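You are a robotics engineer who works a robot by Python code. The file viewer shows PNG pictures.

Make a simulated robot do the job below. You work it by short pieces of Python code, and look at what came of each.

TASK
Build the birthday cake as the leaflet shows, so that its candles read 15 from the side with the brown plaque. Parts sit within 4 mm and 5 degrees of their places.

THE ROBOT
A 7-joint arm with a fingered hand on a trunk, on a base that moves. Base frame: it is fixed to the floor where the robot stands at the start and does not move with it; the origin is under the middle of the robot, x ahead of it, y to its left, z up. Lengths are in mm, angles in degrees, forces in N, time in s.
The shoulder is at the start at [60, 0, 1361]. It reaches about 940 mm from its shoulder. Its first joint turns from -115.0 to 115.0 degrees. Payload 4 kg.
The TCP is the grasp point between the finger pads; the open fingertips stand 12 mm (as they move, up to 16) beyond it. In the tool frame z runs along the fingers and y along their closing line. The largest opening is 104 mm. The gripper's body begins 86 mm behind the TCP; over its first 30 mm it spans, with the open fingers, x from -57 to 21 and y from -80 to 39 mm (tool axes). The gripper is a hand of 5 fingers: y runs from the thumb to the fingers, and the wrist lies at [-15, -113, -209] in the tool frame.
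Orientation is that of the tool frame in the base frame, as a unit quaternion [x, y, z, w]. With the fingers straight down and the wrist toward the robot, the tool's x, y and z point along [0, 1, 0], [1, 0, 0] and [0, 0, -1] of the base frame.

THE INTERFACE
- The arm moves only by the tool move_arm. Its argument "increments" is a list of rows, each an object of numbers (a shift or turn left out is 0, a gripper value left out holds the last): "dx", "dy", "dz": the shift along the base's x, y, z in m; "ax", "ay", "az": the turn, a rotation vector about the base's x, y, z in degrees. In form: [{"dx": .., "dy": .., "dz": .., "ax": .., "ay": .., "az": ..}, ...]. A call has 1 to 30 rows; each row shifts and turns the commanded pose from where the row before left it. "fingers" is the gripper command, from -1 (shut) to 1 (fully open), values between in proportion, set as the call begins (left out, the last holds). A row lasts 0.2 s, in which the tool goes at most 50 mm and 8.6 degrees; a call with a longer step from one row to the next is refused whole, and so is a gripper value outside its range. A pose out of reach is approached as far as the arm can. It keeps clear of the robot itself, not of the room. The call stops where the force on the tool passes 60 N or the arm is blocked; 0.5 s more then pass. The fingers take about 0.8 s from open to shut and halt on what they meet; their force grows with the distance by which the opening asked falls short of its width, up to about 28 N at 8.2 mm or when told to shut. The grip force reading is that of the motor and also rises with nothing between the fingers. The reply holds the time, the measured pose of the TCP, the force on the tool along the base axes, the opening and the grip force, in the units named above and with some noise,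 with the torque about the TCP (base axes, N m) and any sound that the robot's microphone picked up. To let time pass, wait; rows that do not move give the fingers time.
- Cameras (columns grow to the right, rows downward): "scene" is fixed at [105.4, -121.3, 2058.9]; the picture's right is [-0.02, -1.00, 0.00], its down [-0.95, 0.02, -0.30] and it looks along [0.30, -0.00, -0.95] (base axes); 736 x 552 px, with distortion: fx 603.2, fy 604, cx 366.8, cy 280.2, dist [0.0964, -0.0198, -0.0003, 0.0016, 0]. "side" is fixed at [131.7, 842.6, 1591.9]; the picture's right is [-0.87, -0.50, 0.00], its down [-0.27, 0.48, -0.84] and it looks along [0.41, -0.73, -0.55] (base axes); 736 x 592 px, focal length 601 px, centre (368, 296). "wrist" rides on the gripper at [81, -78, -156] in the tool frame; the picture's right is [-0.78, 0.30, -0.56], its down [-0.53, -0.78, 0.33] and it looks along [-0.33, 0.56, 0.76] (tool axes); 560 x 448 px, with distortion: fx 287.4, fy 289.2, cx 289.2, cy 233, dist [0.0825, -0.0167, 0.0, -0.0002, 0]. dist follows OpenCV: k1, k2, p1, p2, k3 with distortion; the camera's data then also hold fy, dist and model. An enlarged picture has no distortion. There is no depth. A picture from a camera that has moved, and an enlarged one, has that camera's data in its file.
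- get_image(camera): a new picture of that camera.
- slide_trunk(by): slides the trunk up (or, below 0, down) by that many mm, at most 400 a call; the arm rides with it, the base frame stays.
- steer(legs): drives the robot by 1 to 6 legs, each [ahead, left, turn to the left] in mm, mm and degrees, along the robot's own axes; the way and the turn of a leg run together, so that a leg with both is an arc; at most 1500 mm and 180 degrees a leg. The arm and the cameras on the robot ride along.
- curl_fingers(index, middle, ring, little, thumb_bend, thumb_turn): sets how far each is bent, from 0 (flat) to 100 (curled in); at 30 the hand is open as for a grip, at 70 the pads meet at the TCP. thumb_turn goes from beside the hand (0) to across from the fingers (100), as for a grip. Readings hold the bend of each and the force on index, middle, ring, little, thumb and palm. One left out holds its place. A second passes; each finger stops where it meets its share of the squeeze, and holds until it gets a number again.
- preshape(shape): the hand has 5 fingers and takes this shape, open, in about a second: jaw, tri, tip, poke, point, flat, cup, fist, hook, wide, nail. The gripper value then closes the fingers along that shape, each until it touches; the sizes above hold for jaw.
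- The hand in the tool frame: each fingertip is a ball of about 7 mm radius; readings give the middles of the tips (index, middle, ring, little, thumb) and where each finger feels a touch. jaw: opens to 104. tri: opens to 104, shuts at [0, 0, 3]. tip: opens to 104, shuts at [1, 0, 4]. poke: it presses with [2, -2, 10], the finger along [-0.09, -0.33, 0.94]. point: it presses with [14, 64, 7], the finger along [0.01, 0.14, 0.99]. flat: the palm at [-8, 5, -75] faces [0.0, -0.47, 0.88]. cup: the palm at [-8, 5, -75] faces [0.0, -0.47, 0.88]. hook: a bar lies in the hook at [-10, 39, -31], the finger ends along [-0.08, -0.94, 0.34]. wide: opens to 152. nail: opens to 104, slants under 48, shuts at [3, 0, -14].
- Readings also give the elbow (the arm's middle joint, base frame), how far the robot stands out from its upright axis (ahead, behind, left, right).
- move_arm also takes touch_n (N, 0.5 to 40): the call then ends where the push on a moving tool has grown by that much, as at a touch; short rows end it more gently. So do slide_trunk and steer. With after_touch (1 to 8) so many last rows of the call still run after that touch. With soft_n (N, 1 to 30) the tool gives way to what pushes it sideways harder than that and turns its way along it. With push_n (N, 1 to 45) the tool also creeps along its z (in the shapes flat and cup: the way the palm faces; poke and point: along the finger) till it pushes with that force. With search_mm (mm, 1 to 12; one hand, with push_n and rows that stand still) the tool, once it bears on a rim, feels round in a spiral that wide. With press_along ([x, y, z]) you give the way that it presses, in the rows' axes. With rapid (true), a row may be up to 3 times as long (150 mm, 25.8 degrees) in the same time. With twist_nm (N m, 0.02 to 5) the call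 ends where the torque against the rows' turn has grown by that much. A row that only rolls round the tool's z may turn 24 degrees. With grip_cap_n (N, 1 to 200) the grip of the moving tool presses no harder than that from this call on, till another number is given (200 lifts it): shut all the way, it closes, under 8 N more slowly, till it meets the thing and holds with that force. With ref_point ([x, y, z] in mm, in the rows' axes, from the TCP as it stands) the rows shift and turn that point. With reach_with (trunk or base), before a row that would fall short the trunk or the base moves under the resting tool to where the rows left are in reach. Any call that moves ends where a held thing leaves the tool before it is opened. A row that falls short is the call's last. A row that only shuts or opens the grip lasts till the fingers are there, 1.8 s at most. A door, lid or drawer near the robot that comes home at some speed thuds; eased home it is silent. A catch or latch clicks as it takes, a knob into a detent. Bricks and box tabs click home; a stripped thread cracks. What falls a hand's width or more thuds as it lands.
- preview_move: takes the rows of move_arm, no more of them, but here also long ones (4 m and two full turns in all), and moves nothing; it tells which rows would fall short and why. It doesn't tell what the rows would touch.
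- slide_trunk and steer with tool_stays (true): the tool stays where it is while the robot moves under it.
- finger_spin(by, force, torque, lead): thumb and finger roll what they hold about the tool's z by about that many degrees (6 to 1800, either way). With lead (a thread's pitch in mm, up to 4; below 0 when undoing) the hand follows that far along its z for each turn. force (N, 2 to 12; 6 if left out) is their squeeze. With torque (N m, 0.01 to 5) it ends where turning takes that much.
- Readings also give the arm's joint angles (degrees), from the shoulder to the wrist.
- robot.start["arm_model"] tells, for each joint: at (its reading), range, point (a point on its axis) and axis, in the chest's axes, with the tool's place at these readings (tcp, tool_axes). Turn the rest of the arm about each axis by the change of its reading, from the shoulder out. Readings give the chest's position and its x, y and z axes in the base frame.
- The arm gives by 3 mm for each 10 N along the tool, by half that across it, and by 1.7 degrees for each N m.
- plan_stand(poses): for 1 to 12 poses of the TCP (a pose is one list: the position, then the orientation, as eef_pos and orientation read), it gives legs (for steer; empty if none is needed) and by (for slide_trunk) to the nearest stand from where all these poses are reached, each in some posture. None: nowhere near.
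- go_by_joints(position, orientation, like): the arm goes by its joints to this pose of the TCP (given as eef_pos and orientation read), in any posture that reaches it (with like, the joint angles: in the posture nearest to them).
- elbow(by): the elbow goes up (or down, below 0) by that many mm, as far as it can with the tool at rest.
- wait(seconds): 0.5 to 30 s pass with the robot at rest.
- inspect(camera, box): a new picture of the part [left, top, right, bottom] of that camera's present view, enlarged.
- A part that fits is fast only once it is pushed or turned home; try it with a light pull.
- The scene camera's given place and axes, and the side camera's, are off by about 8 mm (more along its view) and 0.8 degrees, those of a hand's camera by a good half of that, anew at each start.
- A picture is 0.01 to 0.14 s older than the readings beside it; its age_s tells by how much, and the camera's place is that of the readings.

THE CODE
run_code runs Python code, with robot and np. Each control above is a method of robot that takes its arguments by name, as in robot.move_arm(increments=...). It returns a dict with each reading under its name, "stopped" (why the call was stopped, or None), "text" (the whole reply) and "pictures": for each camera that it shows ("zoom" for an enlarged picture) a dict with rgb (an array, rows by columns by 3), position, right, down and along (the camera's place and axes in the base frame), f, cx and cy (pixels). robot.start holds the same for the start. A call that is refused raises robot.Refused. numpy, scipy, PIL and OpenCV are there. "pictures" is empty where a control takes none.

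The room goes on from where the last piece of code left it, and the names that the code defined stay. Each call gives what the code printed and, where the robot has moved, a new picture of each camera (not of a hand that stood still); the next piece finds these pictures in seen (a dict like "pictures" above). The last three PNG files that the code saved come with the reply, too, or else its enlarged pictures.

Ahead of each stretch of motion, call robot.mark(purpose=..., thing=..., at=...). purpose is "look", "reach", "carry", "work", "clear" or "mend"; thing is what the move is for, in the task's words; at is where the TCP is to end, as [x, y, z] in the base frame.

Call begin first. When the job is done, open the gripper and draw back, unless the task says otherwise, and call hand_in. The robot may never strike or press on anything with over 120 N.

Request:
begin()

```text
The code runs in /workdir/runs/start0.
time: 0.0
eef_pos: [117.9, -532.5, 1109.9]
orientation: [0.708, 0.707, 0.0, 0.0]
ft_force: [-0.2, 0.0, 0.3]
ft_torque: [0.01, 0.01, -0.02]
gripper_width: 103.3
gripper_force: 0.0
shape: jaw
bend: [30.0, 30.0, 30.0, 30.0, 30.0, 97.0]
finger forces: [0.0, 0.0, 0.1, 0.0, 0.0, 0.0]
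fingertips: [[6.7, 58.3, 3.2], [-11.1, 59.0, 3.7], [-28.6, 58.9, -0.4], [-43.0, 57.1, -19.0], [-0.5, -59.6, 2.4]]
joint angles: [105.8, 57.3, 16.3, 76.3, 28.4, 55.3, -114.3]
elbow: [-20.1, -279.6, 1549.5]
trunk travel left (down, up): [-941.0, 49.0]
robot x, y, heading: [-1.0, 1.5, -0.1]
stands out: [276.0, 276.0, 276.0, 603.0]
chest position: [-0.6, -2.2, 1361.6]
chest axes: [[1.0, 0.0, 0.0003], [0.0, 1.0, 0.0014], [-0.0003, -0.0014, 1.0]]
at 0 s; pictures: scene, wrist, side
```

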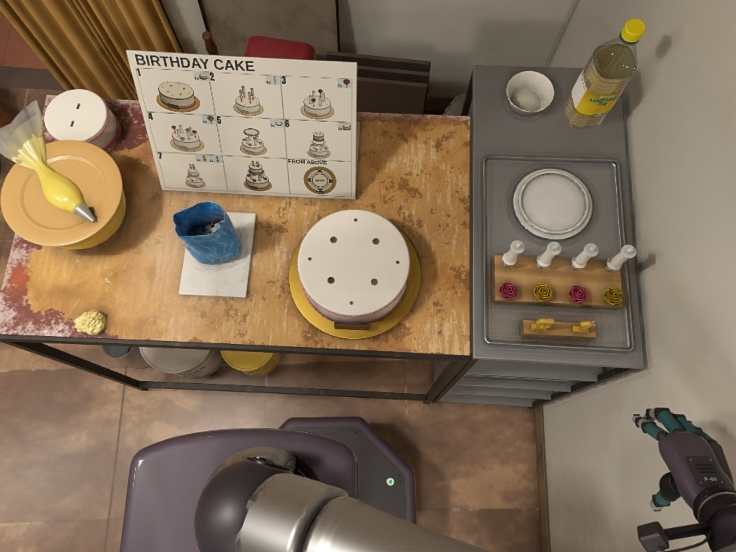

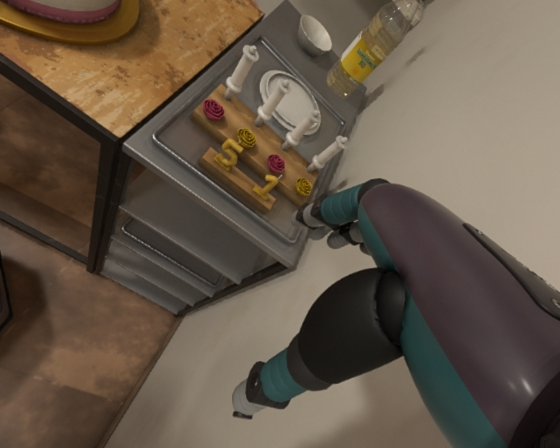

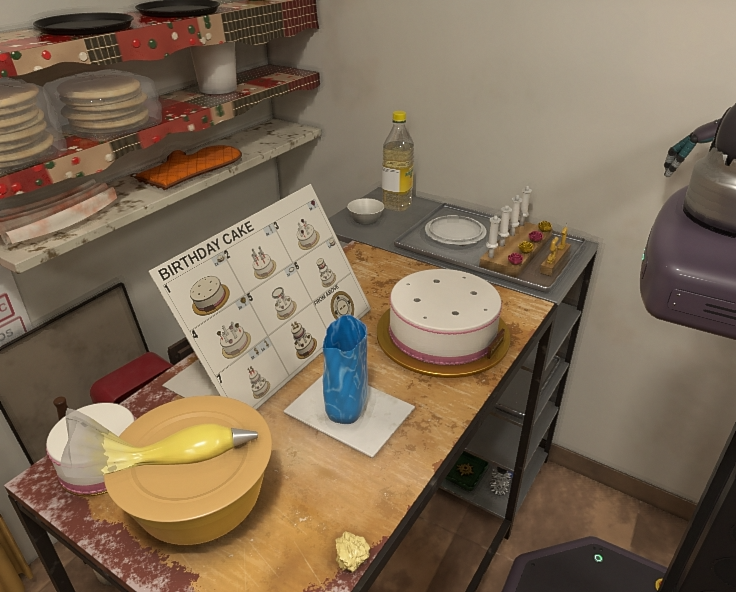

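```python
from PIL import Image
import cv2, json
def save(p,name):
    Image.fromarray(p['rgb']).save(name)
print(robot.start.keys())
print(robot.start['arm_model'])
for k,v in robot.start['pictures'].items():
    print(k,{a:b for a,b in v.items() if a!='rgb'})
r=robot.inspect(camera='scene',box=[125,45,365,205])
print(r['text'])
print({a:b for a,b in r['pictures']['zoom'].items() if a!='rgb'}, r['pictures']['zoom']['rgb'].shape)
```

```text
dict_keys(['stopped', 'text', 'time', 'eef_pos', 'orientation', 'ft_force', 'ft_torque', 'gripper_width', 'gripper_force', 'shape', 'bend', 'finger forces', 'fingertips', 'joint angles', 'elbow', 'trunk travel left (down, up)', 'robot x, y, heading', 'stands out', 'chest position', 'chest axes', 'pictures', 'arm_model'])
{'at': [105.8, 57.32, 16.33, 76.33, 28.42, 55.35, -114.31], 'range': [[-112.0, 112.0], [-18.0, 155.0], [-147.0, 147.0], [2.0, 152.0], [-164.0, 164.0], [-115.0, 115.0], [-172.0, 172.0]], 'point': [[60.4, 1.8, -99.9], [60.4, 1.9, 0.1], [36.3, -83.0, 56.9], [-19.8, -281.2, 189.5], [-11.8, -365.4, 116.0], [5.2, -544.2, -40.2], [47.3, -544.3, -96.1]], 'axis': [[-0.0003, -0.0014, -1.0], [0.9622, -0.2724, 0.0001], [-0.2291, -0.8091, 0.5412], [0.9648, -0.115, 0.2365], [0.0713, -0.7512, -0.6562], [0.7281, -0.4105, 0.549], [0.6014, -0.0019, -0.799]], 'slides': [False, False, False, False, False, False, False], 'tcp': [118.5, -529.7, -249.5], 'tool_axes': [[0.0, 1.0, -0.0024], [1.0, 0.0, -0.0005], [-0.0005, -0.0024, -1.0]]}
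scene {'position': array([ 105.4, -121.3, 2058.9]), 'right': array([-0.0161, -0.9999,  0.    ]), 'down': array([-0.9535,  0.0153, -0.3011]), 'along': array([ 0.3011, -0.0048, -0.9536]), 'f': 603.2, 'cx': 366.8, 'cy': 280.2, 'fy': 604.0, 'dist': array([ 0.0964, -0.0198, -0.0003,  0.0016,  0.    ]), 'model': 'radial', 'age_s': 0.117}
wrist {'position': array([  40.6, -454.4, 1265.5]), 'right': array([ 0.2965, -0.7758,  0.557 ]), 'down': array([-0.777 , -0.535 , -0.3315]), 'along': array([ 0.5552, -0.3346, -0.7615]), 'f': 287.4, 'cx': 289.2, 'cy': 233.0, 'fy': 289.2, 'dist': array([ 0.0825, -0.0167,  0.    , -0.0002,  0.    ]), 'model': 'radial', 'age_s': 0.107}
side {'position': array([ 131.7,  842.6, 1591.9]), 'right': array([-0.8685, -0.4957,  0.    ]), 'down': array([-0.2726,  0.4776, -0.8352]), 'along': array([ 0.414 , -0.7254, -0.55  ]), 'f': 600.7, 'cx': 368.0, 'cy': 296.0, 'age_s': 0.088}
3.11 times; it has an f, cx and cy of its own
{'position': array([ 105.4, -121.3, 2058.9]), 'right': array([-0.0161, -0.9999,  0.    ]), 'down': array([-0.9535,  0.0153, -0.3011]), 'along': array([ 0.3011, -0.0048, -0.9536]), 'f': 1876.3, 'cx': 741.7, 'cy': 750.4, 'age_s': 0.117} (550, 736, 3)
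at 0 s; pictures: 002_zoom.png
```

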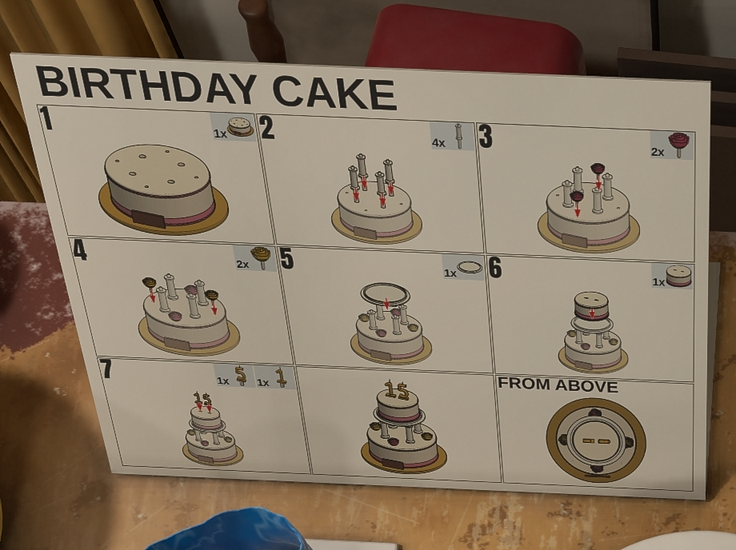

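```python
def zoom(cam,box,name=None,up=1):
    r=robot.inspect(camera=cam,box=list(box))
    p=r['pictures']['zoom']
    if name:
        im=Image.fromarray(p['rgb'])
        if up!=1: im=im.resize((int(im.width*up),int(im.height*up)),Image.LANCZOS)
        im.save(name)
    return p
a=zoom('scene',[135,65,255,155],'a.png',1.5)
b=zoom('scene',[245,70,365,160],'b.png',1.5)
c=zoom('scene',[235,115,355,205],'c.png',1.5)
```

```text
at 0 s; pictures: a.png, b.png, c.png
```

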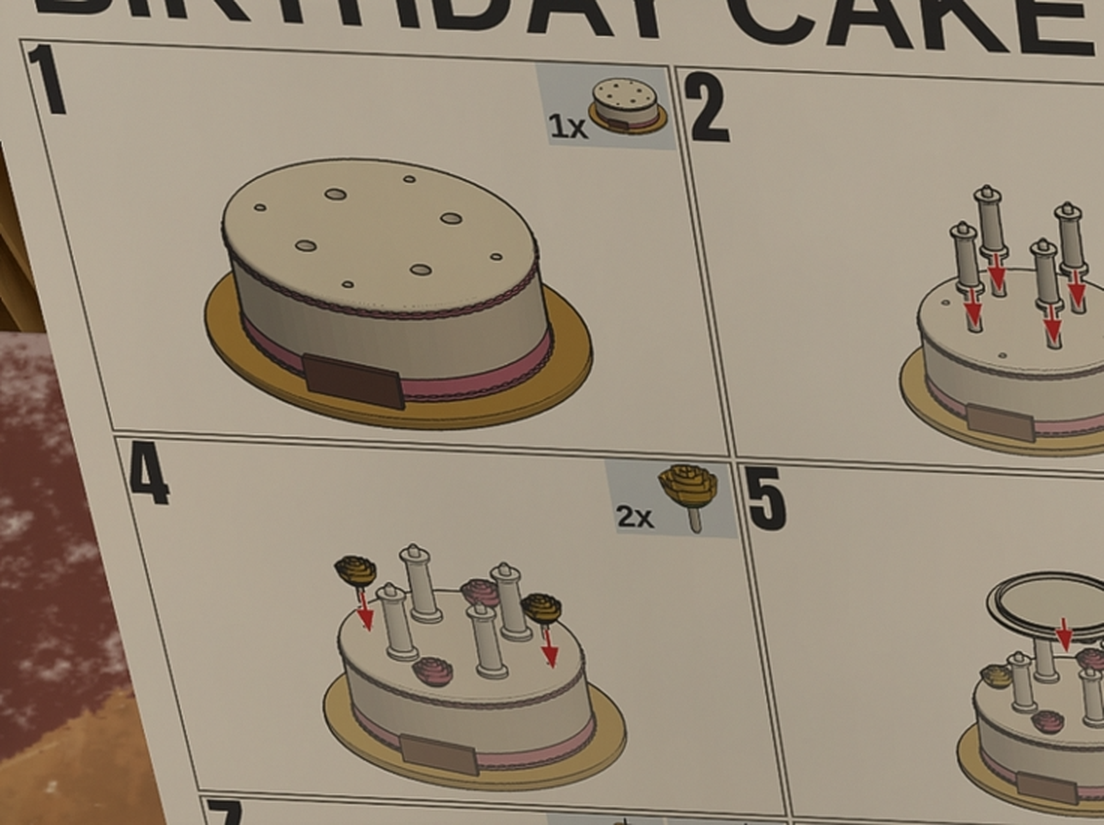

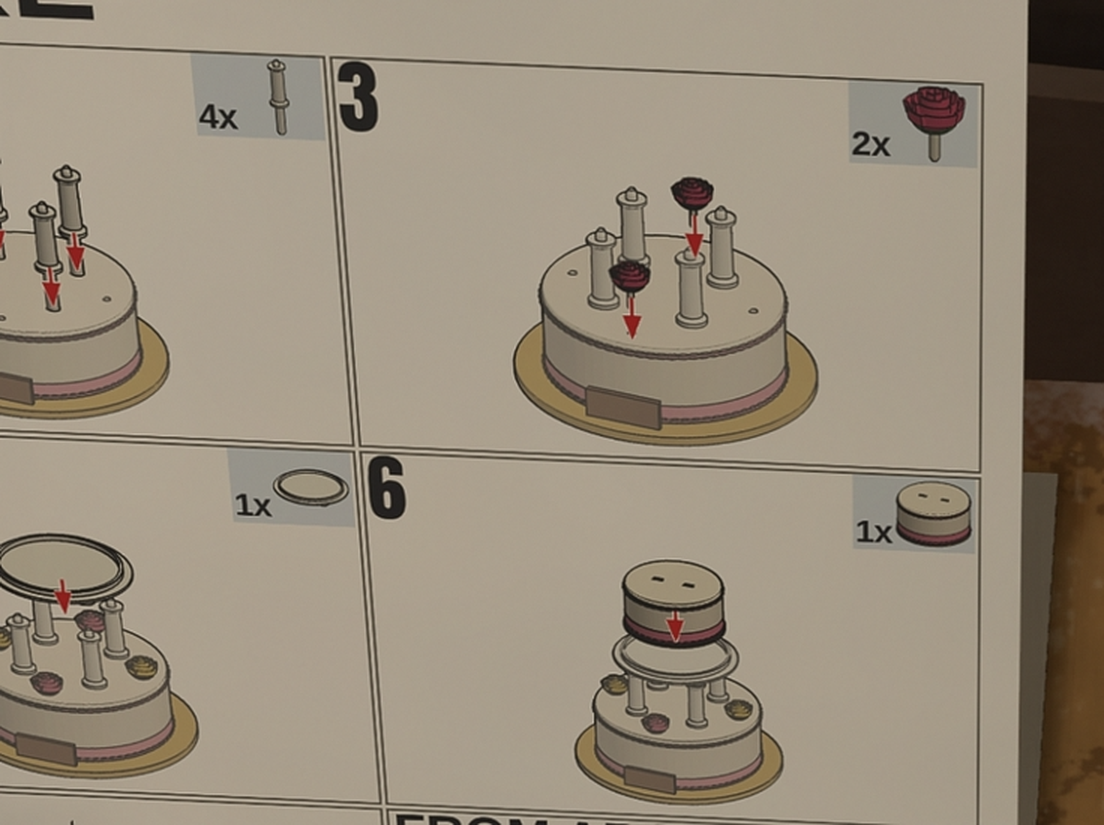

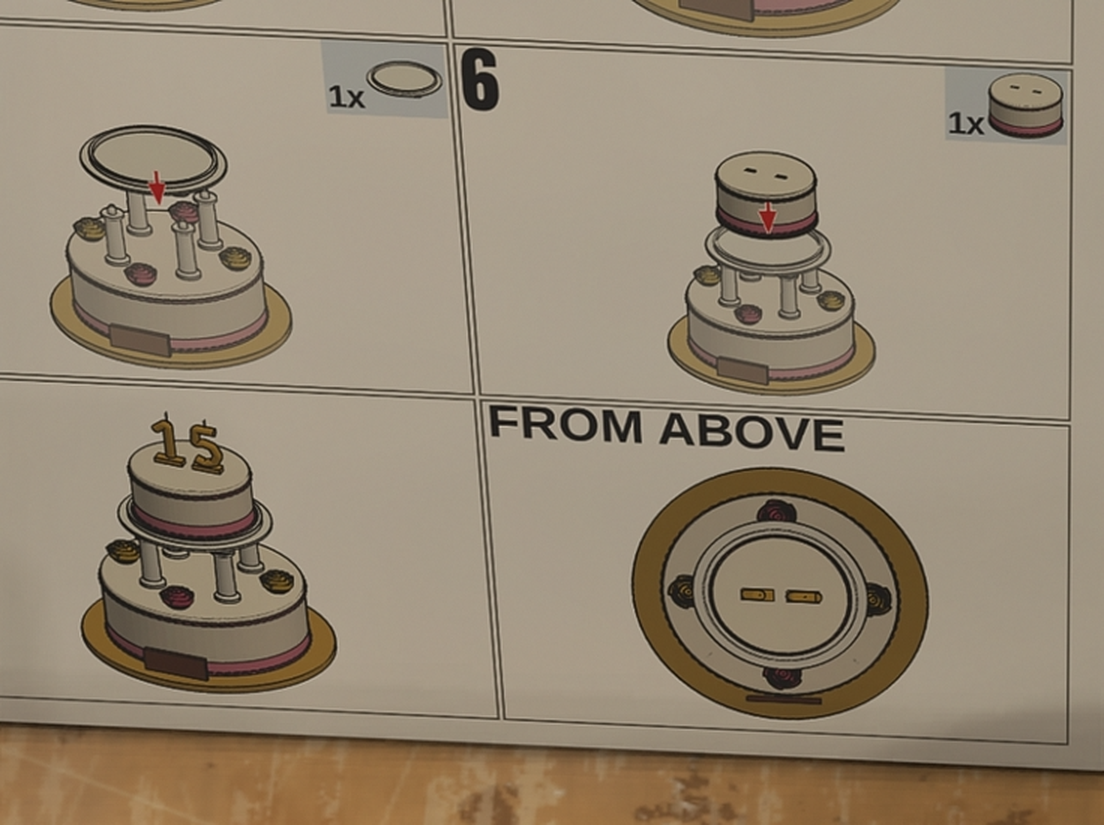

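```python
z_cake=zoom('scene',[270,200,440,345],'a.png',1.5)
z_rack=zoom('scene',[480,230,650,350],'b.png',1.5)
z_top=zoom('scene',[25,75,145,165],'c.png',1.5)
```

```text
at 0 s; pictures: a.png, b.png, c.png
```

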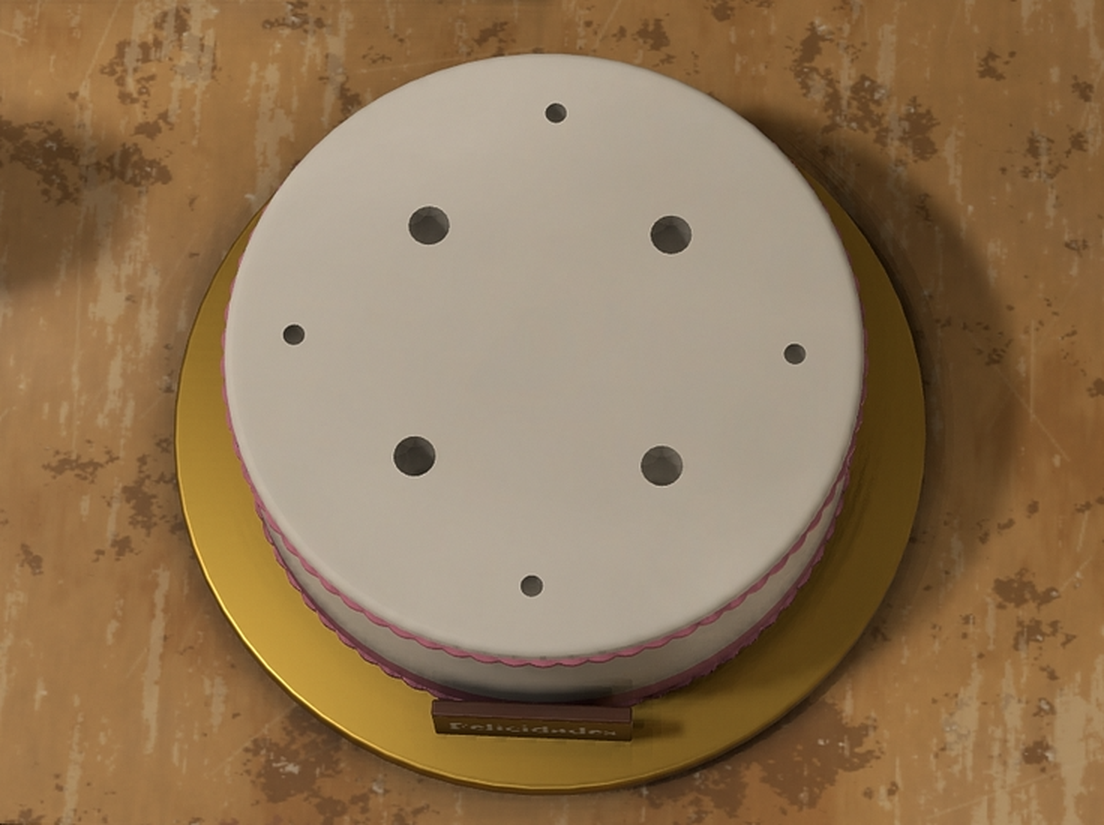

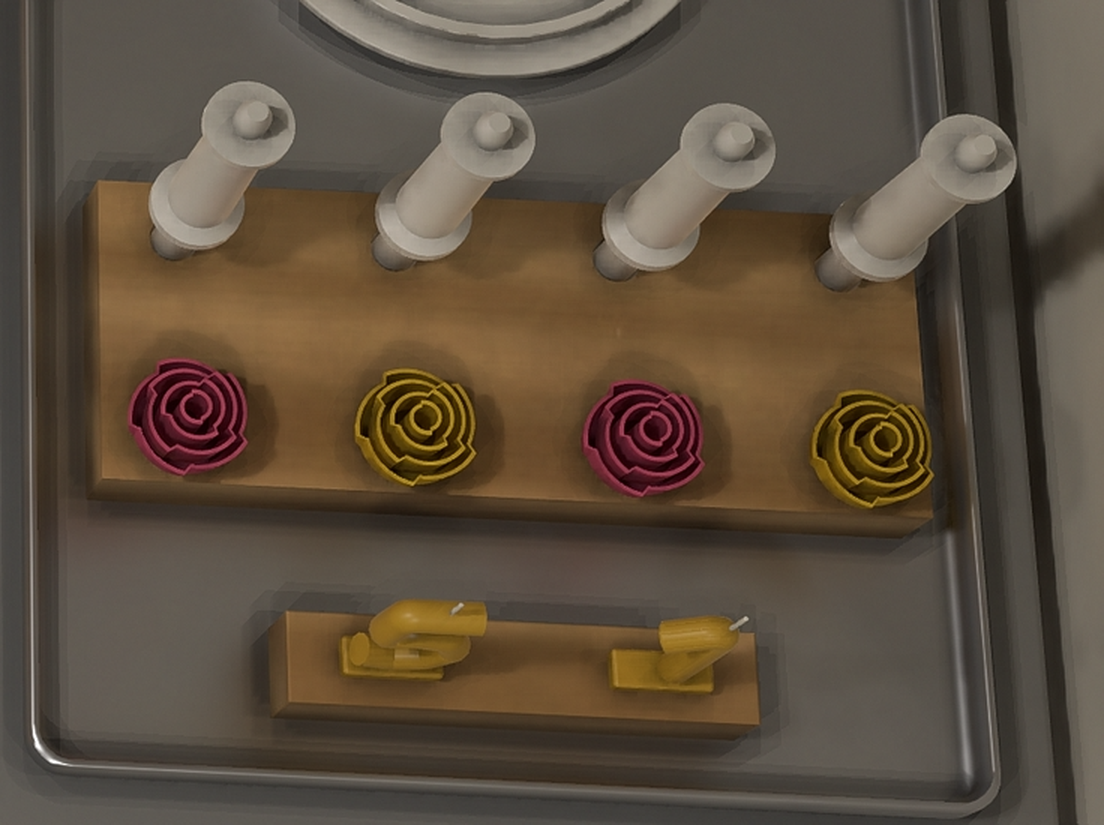

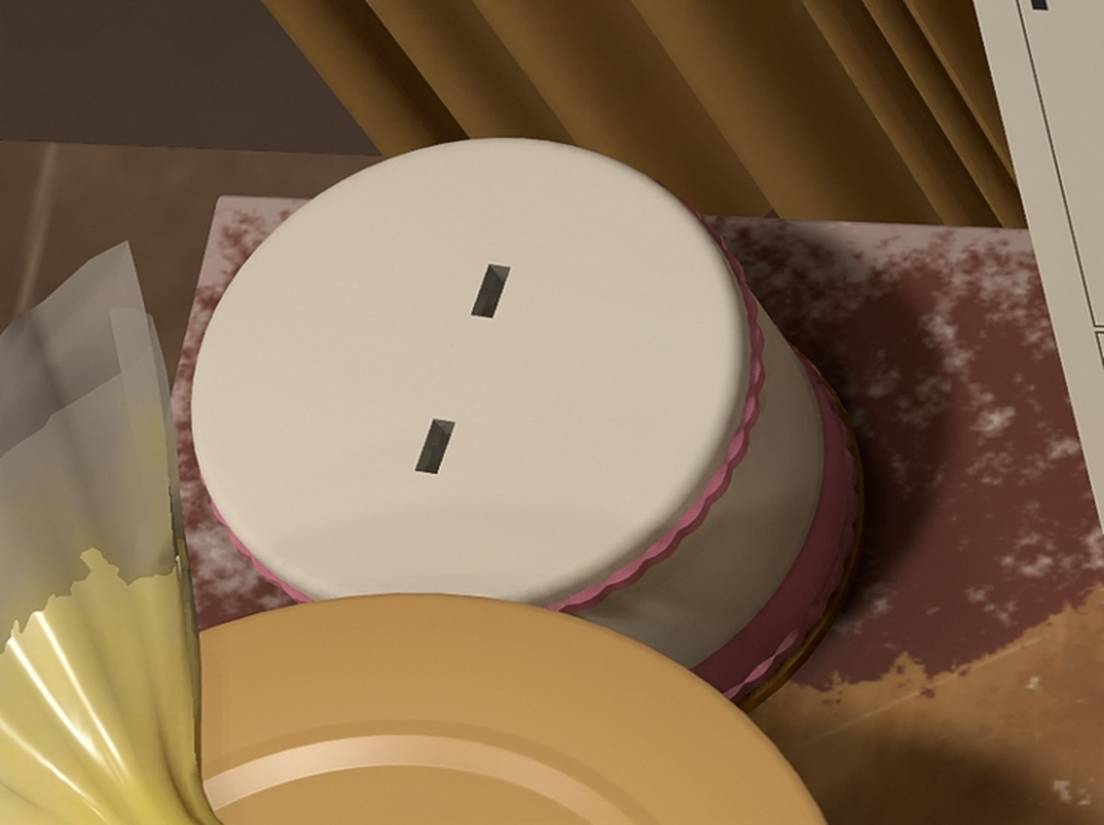

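```python
s_cake=zoom('side',[365,255,525,385],'a.png',1.5)
s_rack=zoom('side',[465,178,590,285],'b.png',1.5)
s_top=zoom('side',[25,385,175,510],'c.png',1.5)
```

```text
at 0 s; pictures: a.png, b.png, c.png
```

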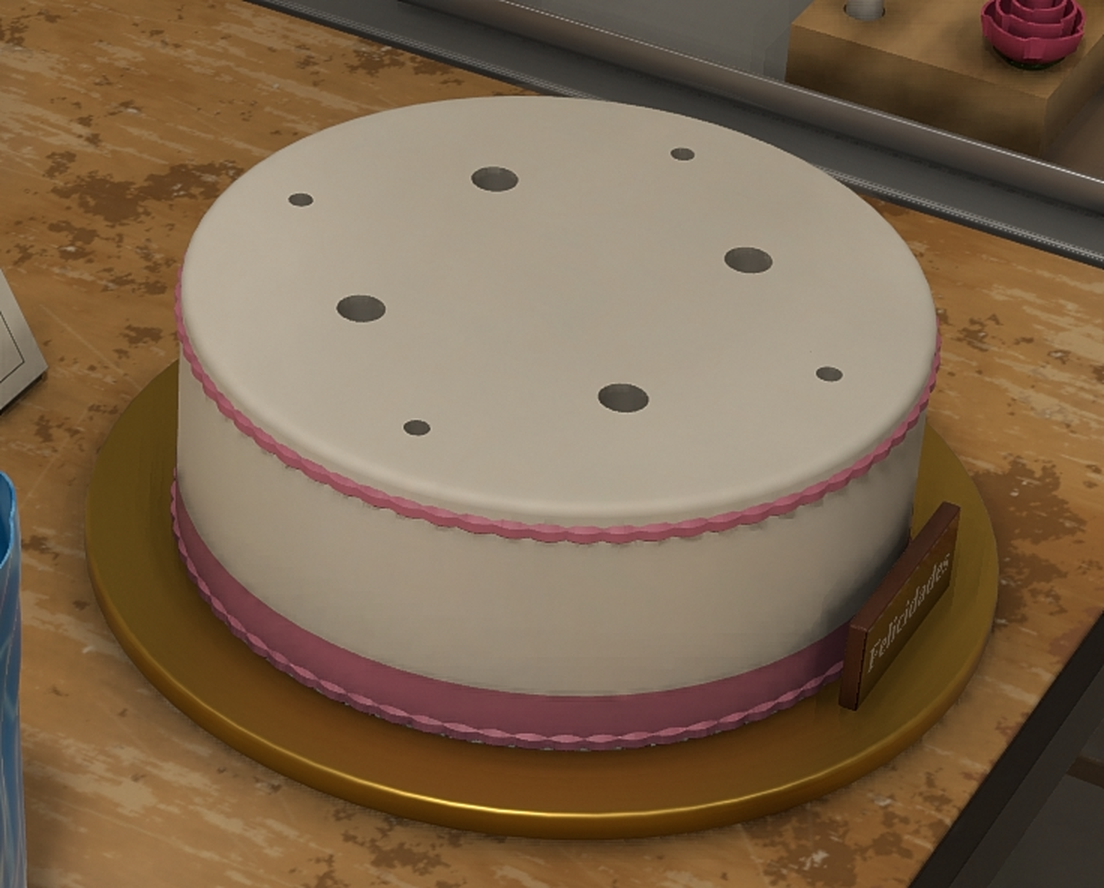

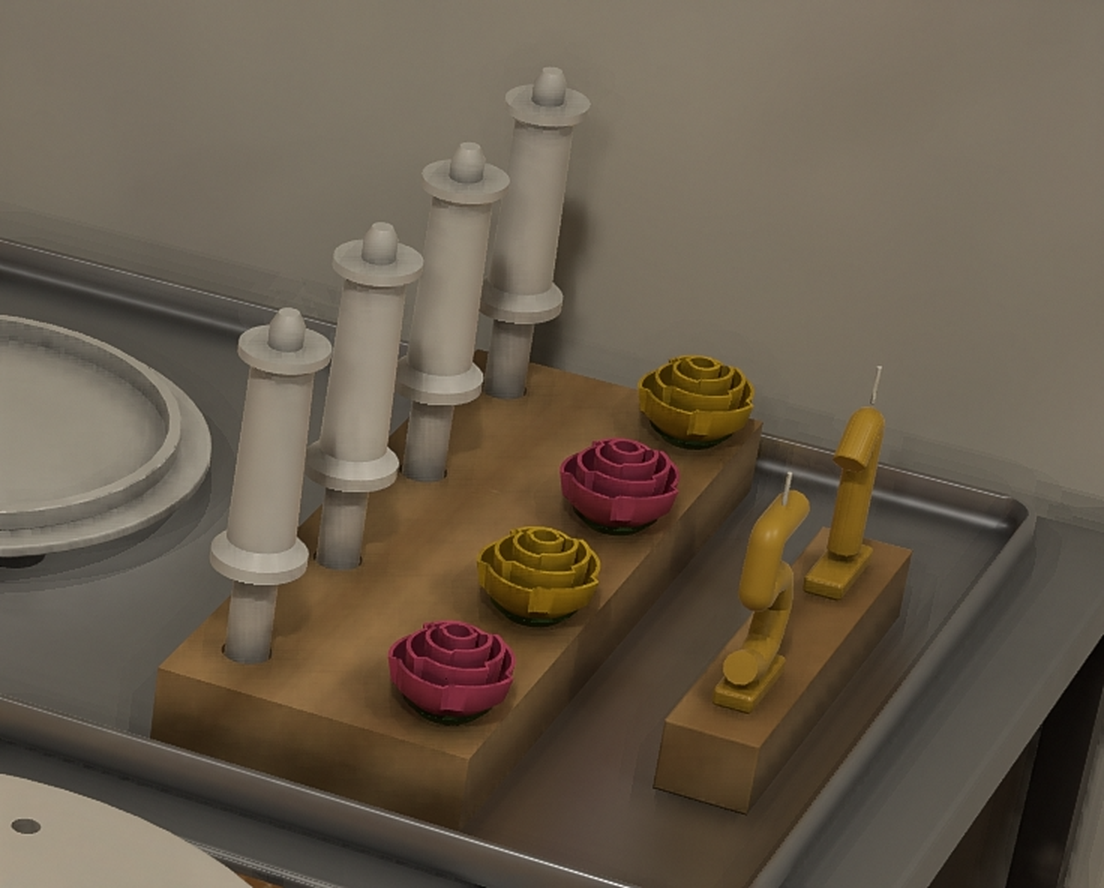

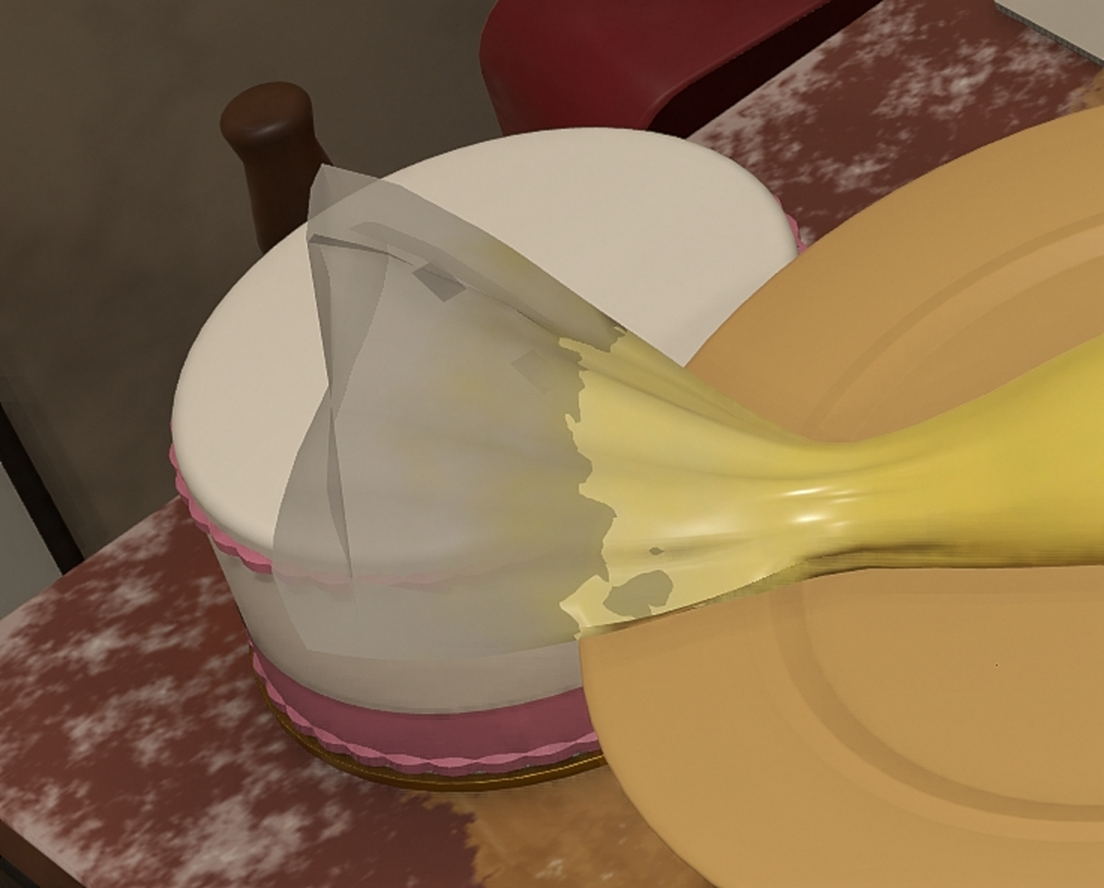

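```python
z_plate=zoom('scene',[495,155,615,250],'a.png',1.5)
s_plate=zoom('side',[410,195,505,265],'b.png',1.5)
w_rack=zoom('wrist',[170,30,360,220],'c.png',1.5)
```

```text
at 0 s; pictures: a.png, b.png, c.png
```

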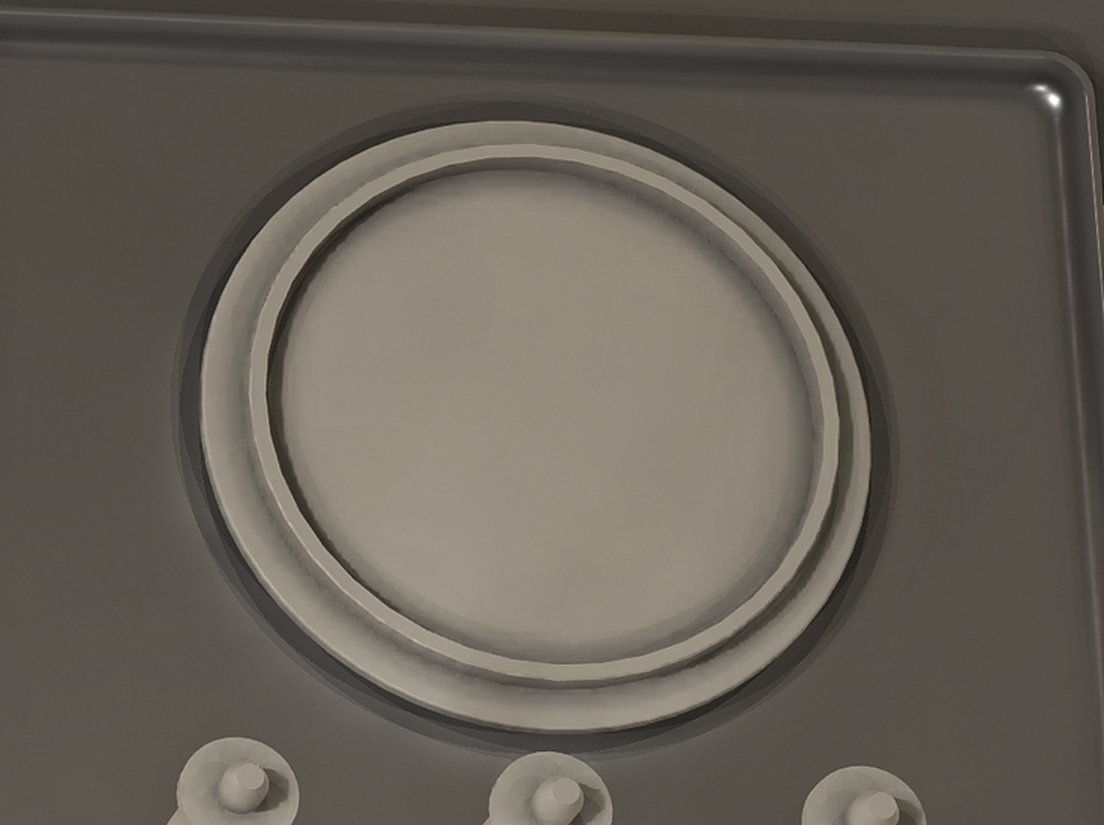

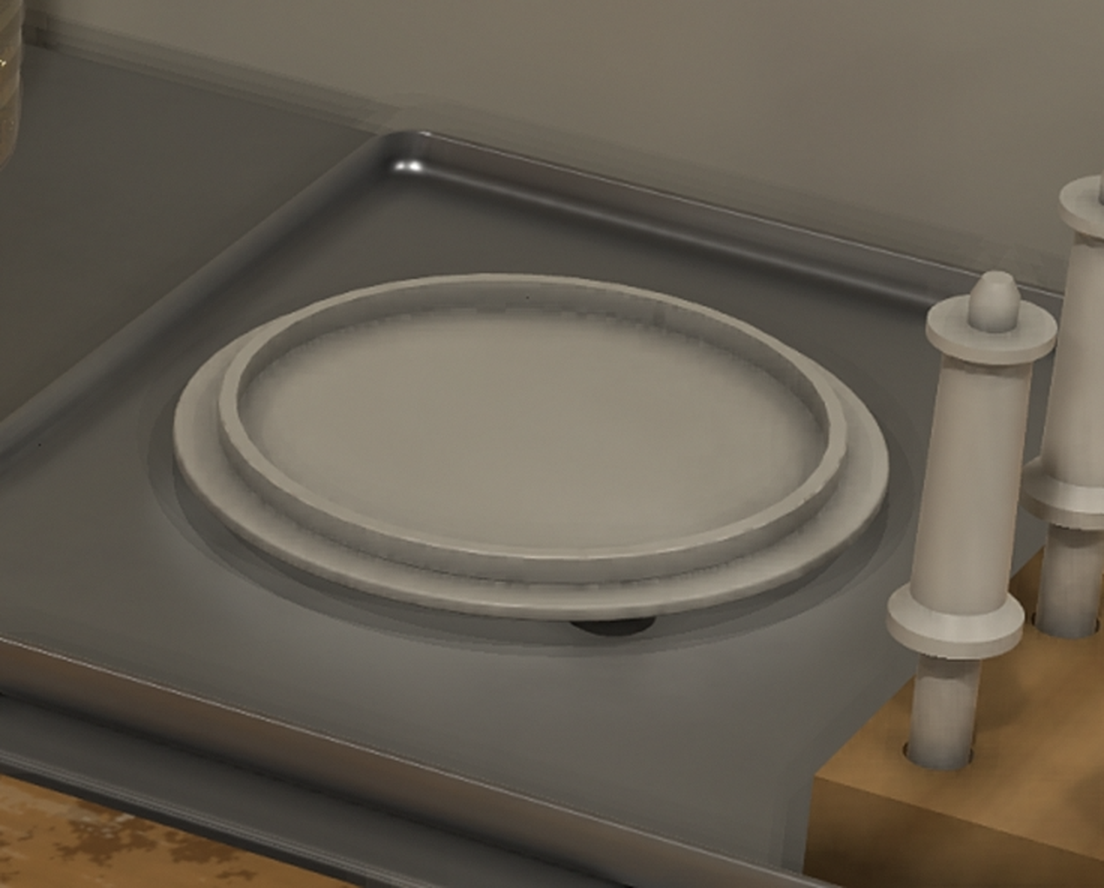

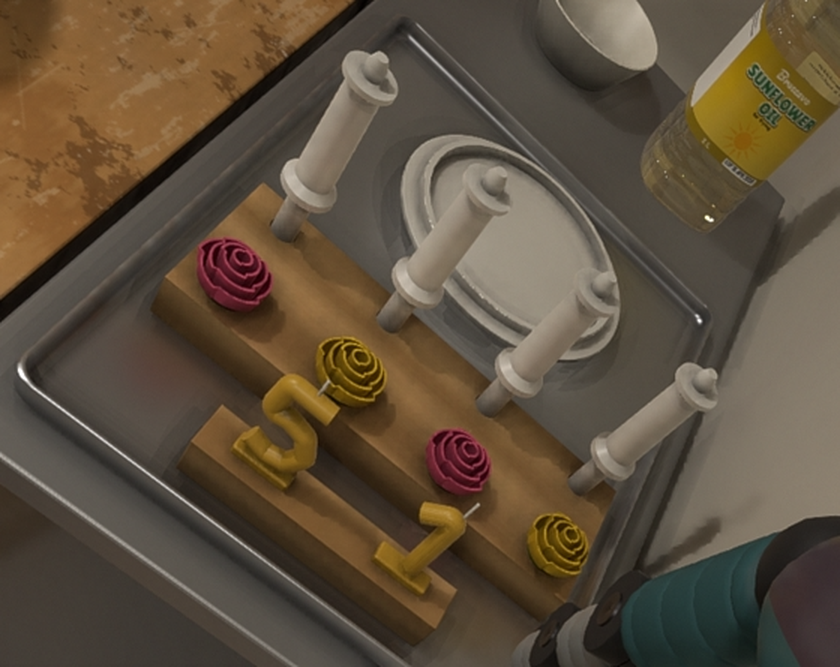

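```python
zoom('scene',[150,145,240,200],'a.png',1.5)
zoom('scene',[215,108,290,165],'b.png',1.5)
zoom('side',[235,255,325,335],'c.png',1.5)
```

```text
at 0 s; pictures: a.png, b.png, c.png
```

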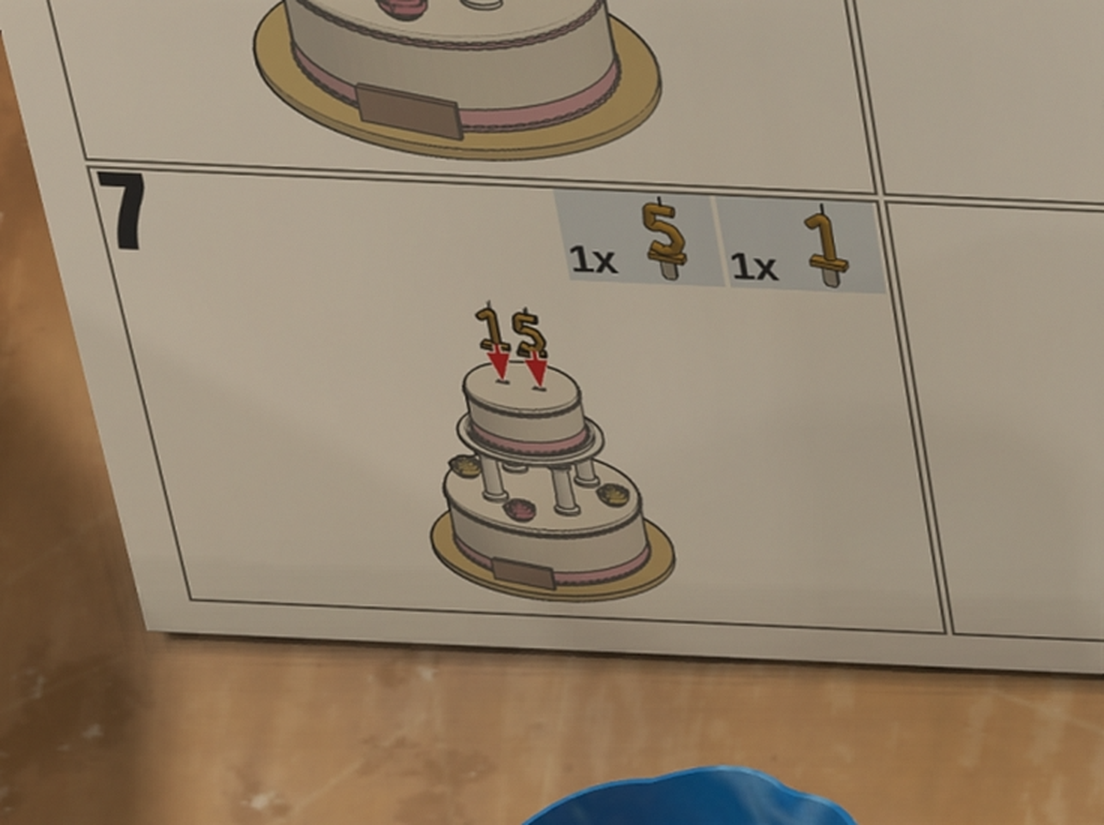

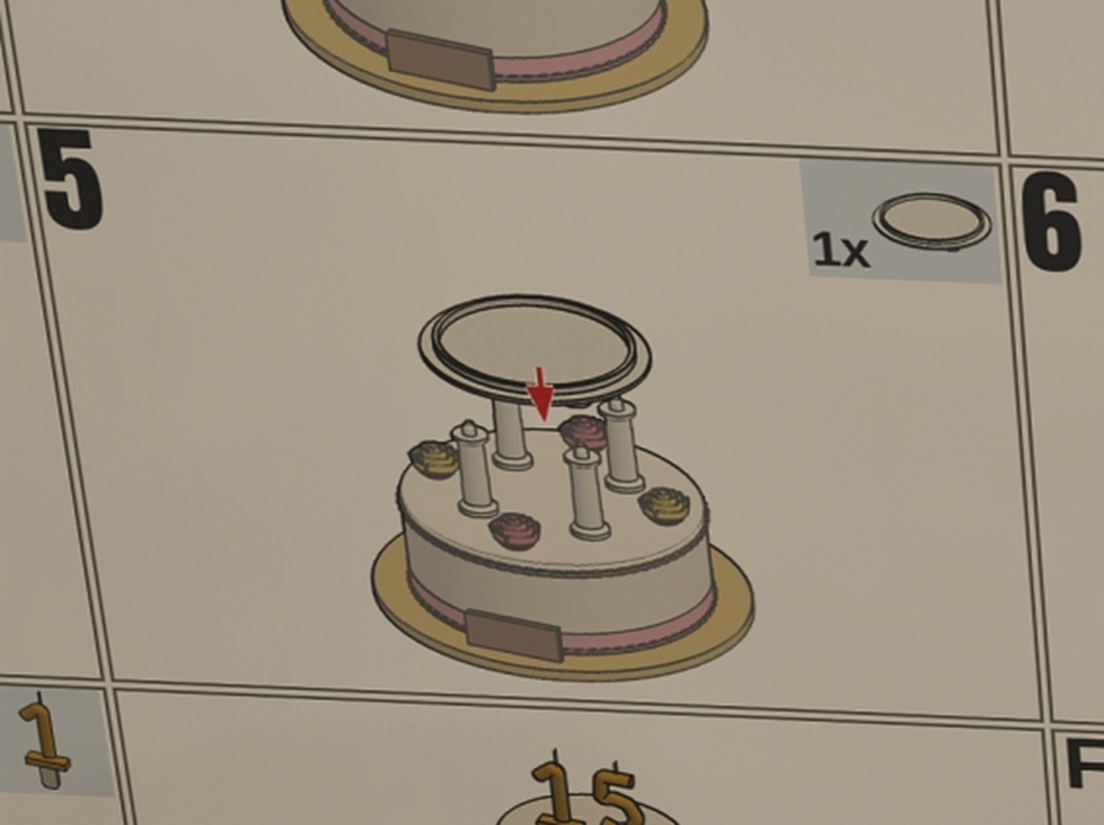

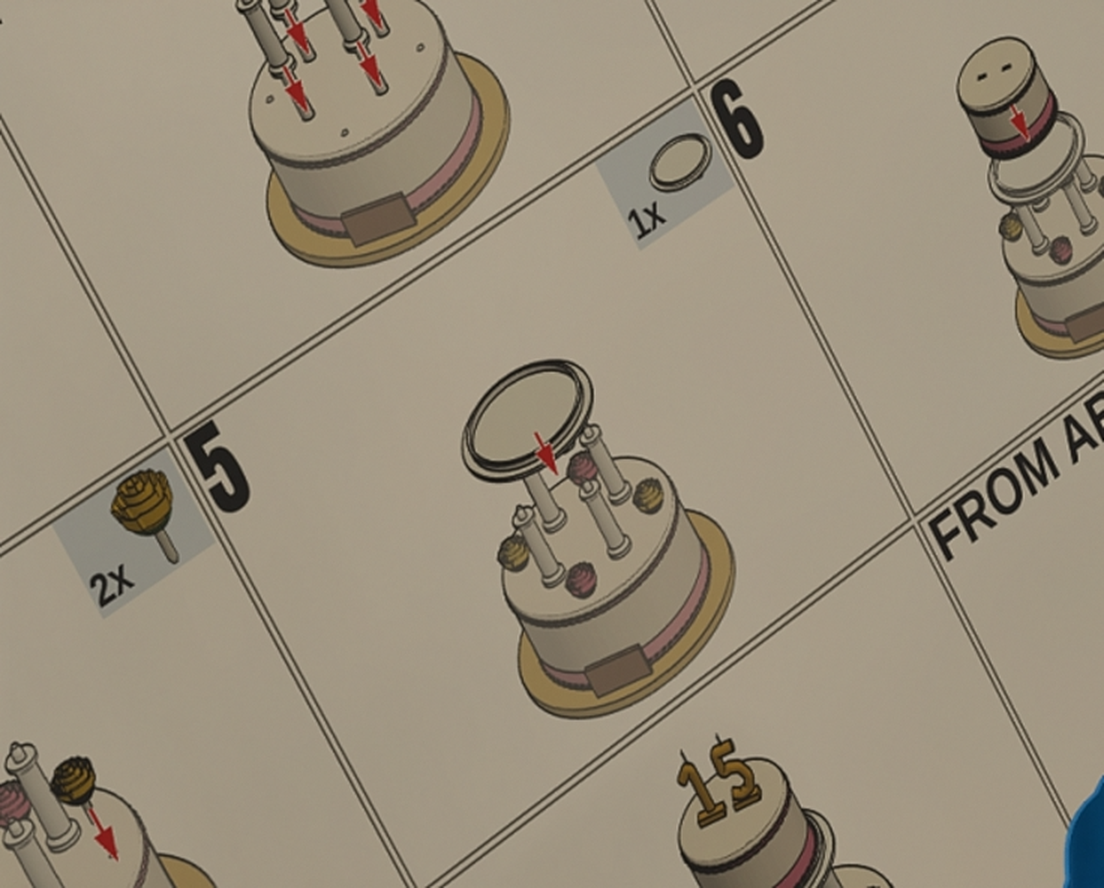

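```python
from scipy.spatial.transform import Rotation as Rot
from scipy.optimize import least_squares
np.set_printoptions(precision=2,suppress=True,linewidth=160)
def camR(p): 
    R=np.array([p['right'],p['down'],p['along']],float).T
    u,s,vt=np.linalg.svd(R); return u@vt
def norm_pt(p,uv):
    u,v=uv
    fy=p.get('fy',p['f'])
    if 'dist' in p and p['dist'] is not None:
        K=np.array([[p['f'],0,p['cx']],[0,fy,p['cy']],[0,0,1]])
        q=cv2.undistortPoints(np.array([[[u,v]]],float),K,np.array(p['dist'],float))[0,0]
        return np.array([q[0],q[1],1])
    return np.array([(u-p['cx'])/p['f'],(v-p['cy'])/fy,1])
def ray(p,uv):
    d=camR(p)@norm_pt(p,uv); return np.array(p['position'],float),d/np.linalg.norm(d)
def proj(p,X):
    X=np.atleast_2d(np.array(X,float))
    q=(X-p['position'])@camR(p)
    fy=p.get('fy',p['f'])
    x=q[:,0]/q[:,2];y=q[:,1]/q[:,2]
    if 'dist' in p and p['dist'] is not None:
        k1,k2,p1,p2,k3=p['dist'];r2=x*x+y*y;f=1+k1*r2+k2*r2*r2+k3*r2**3
        x,y=x*f+2*p1*x*y+p2*(r2+2*x*x),y*f+p1*(r2+2*y*y)+2*p2*x*y
    o=np.stack([x*p['f']+p['cx'],y*fy+p['cy']],1)
    return o[0] if len(o)==1 else o
def tri(*obs):
    A=np.zeros((3,3));b=np.zeros(3);rs=[ray(p,uv) for p,uv in obs]
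    for o,d in rs:
        M=np.eye(3)-np.outer(d,d);A+=M;b+=M@o
    X=np.linalg.solve(A,b)
    e=[np.linalg.norm(np.cross(X-o,d)) for o,d in rs]
    return X,np.array(e)
def onz(p,uv,z):
    o,d=ray(p,uv);return o+d*(z-o[2])/d[2]
def u15(u,v,k=1.5): return ((u+.5)/k-.5,(v+.5)/k-.5)
holes_sc=dict(FL=(428.5,225),FR=(671,234.5),NL=(414.5,456),NR=(661.5,466),F=(555.5,112.5),L=(293.5,334.5),R=(794.5,354),N=(531.5,585.5))
holes_sd=dict(FL=(361,308),FR=(494.5,179),NL=(623,397.5),NR=(748,260),F=(300.5,199.5),L=(417,427.5),R=(682.5,154),N=(829,374))
for k in holes_sc:
    print(k,*tri((z_cake,u15(*holes_sc[k])),(s_cake,u15(*holes_sd[k]))))
pt_sc=[(257,114),(497,126),(737,137),(981,149)]
pt_sd=[(287,312),(381,226),(468,146),(551,71)]
pt_w=[(381,57),(499,172),(610,276),(711,373)]
for a_,b_,c_ in zip(pt_sc,pt_sd,pt_w):
    print('pillar top',*tri((z_rack,u15(*a_)),(s_rack,u15(*b_))),*tri((z_rack,u15(*a_)),(s_rack,u15(*b_)),(w_rack,u15(*c_))))
ro_sc=[(196,405),(424,416),(654,428),(885,437)]
ro_sd=[(459,630),(548,535),(628,445),(704,362)]
ro_w=[(243,258),(357,356),(466,447),(567,533)]
for a_,b_,c_ in zip(ro_sc,ro_sd,ro_w):
    print('rose top',*tri((z_rack,u15(*a_)),(s_rack,u15(*b_))),*tri((z_rack,u15(*a_)),(s_rack,u15(*b_)),(w_rack,u15(*c_))))
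print('wick5',*tri((z_rack,u15(462,605)),(s_rack,u15(788,473))))
print('wick1',*tri((z_rack,u15(746,618)),(s_rack,u15(879,367))))
print('rack c',*tri((z_rack,u15(99,181)),(s_rack,u15(160,668))))
print('rack c',*tri((z_rack,u15(102,479)),(s_rack,u15(470,758))))
print('rack c',*tri((z_rack,u15(932,516)),(s_rack,u15(762,421))))
print('crack c',*tri((z_rack,u15(287,612)),(s_rack,u15(666,721))))
print('crack c',*tri((z_rack,u15(288,702)),(s_rack,u15(757,747))))
print('crack c',*tri((z_rack,u15(759,723)),(s_rack,u15(911,549))))
print('crack bottom',*tri((z_rack,u15(272,716)),(s_rack,u15(748,812))))
for p in (z_cake,s_cake,z_rack,s_rack,w_rack): print(p['f'],p['cx'],p['cy'],p['rgb'].shape)
```

```text
FL [541.52 -62.36 933.85] [4.84 4.84]
FR [ 537.18 -146.99  933.14] [4.56 4.56]
NL [457.39 -57.4  933.99] [4.32 4.32]
NR [ 452.91 -141.8   933.45] [4.04 4.04]
F [ 583.5  -107.26  933.37] [4.93 4.93]
L [501.66 -15.64 934.22] [4.73 4.73]
R [ 492.67 -188.65  933.08] [4.21 4.21]
N [411.14 -96.93 933.85] [4.03 4.03]
pillar top [ 509.53 -417.36  975.64] [3.1 3.1] [ 508.2  -414.06  977.56] [4.28 2.89 2.52]
pillar top [ 504.98 -485.48  975.72] [2.88 2.88] [ 503.94 -482.43  977.32] [3.84 2.77 2.26]
pillar top [ 500.76 -553.61  975.57] [2.72 2.72] [ 500.08 -550.94  977.45] [3.07 3.01 1.47]
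pillar top [ 496.41 -622.95  974.97] [2.54 2.54] [ 495.8  -619.88  977.37] [2.75 3.14 1.55]
rose top [ 447.12 -413.19  892.42] [3.73 3.73] [ 446.03 -411.16  892.83] [4.86 3.02 2.72]
rose top [ 442.4  -481.32  892.61] [3.84 3.84] [ 441.22 -478.52  893.4 ] [5.15 3.18 3.15]
rose top [ 438.21 -550.02  892.4 ] [3.26 3.26] [ 437.23 -546.89  893.6 ] [4.42 2.9  2.83]
rose top [ 434.41 -619.29  891.65] [3.34 3.34] [ 433.66 -616.12  892.86] [4.28 3.18 2.67]
wick5 [ 375.27 -473.73  933.35] [2.67 2.67]
wick1 [ 370.11 -554.42  933.28] [2.73 2.73]
rack c [ 528.28 -395.91  865.77] [4.05 4.05]
rack c [ 432.01 -388.82  866.72] [3.35 3.35]
rack c [ 417.18 -641.46  865.22] [2.83 2.83]
crack c [ 390.44 -442.27  863.54] [3.08 3.08]
crack c [ 363.01 -439.86  863.88] [2.61 2.61]
crack c [ 354.36 -580.84  864.01] [2.52 2.52]
crack bottom [ 362.74 -440.31  842.26] [3.28 3.28]
2295.6 412.7 304.2 (550, 736, 3)
2735.7 17.4 186.7 (592, 736, 3)
2697.6 -503.5 231.6 (550, 736, 3)
3323.8 -514.5 652.9 (592, 736, 3)
702.7 337.6 476.5 (445, 560, 3)
at 0 s; pictures: none, as the robot has not moved
```

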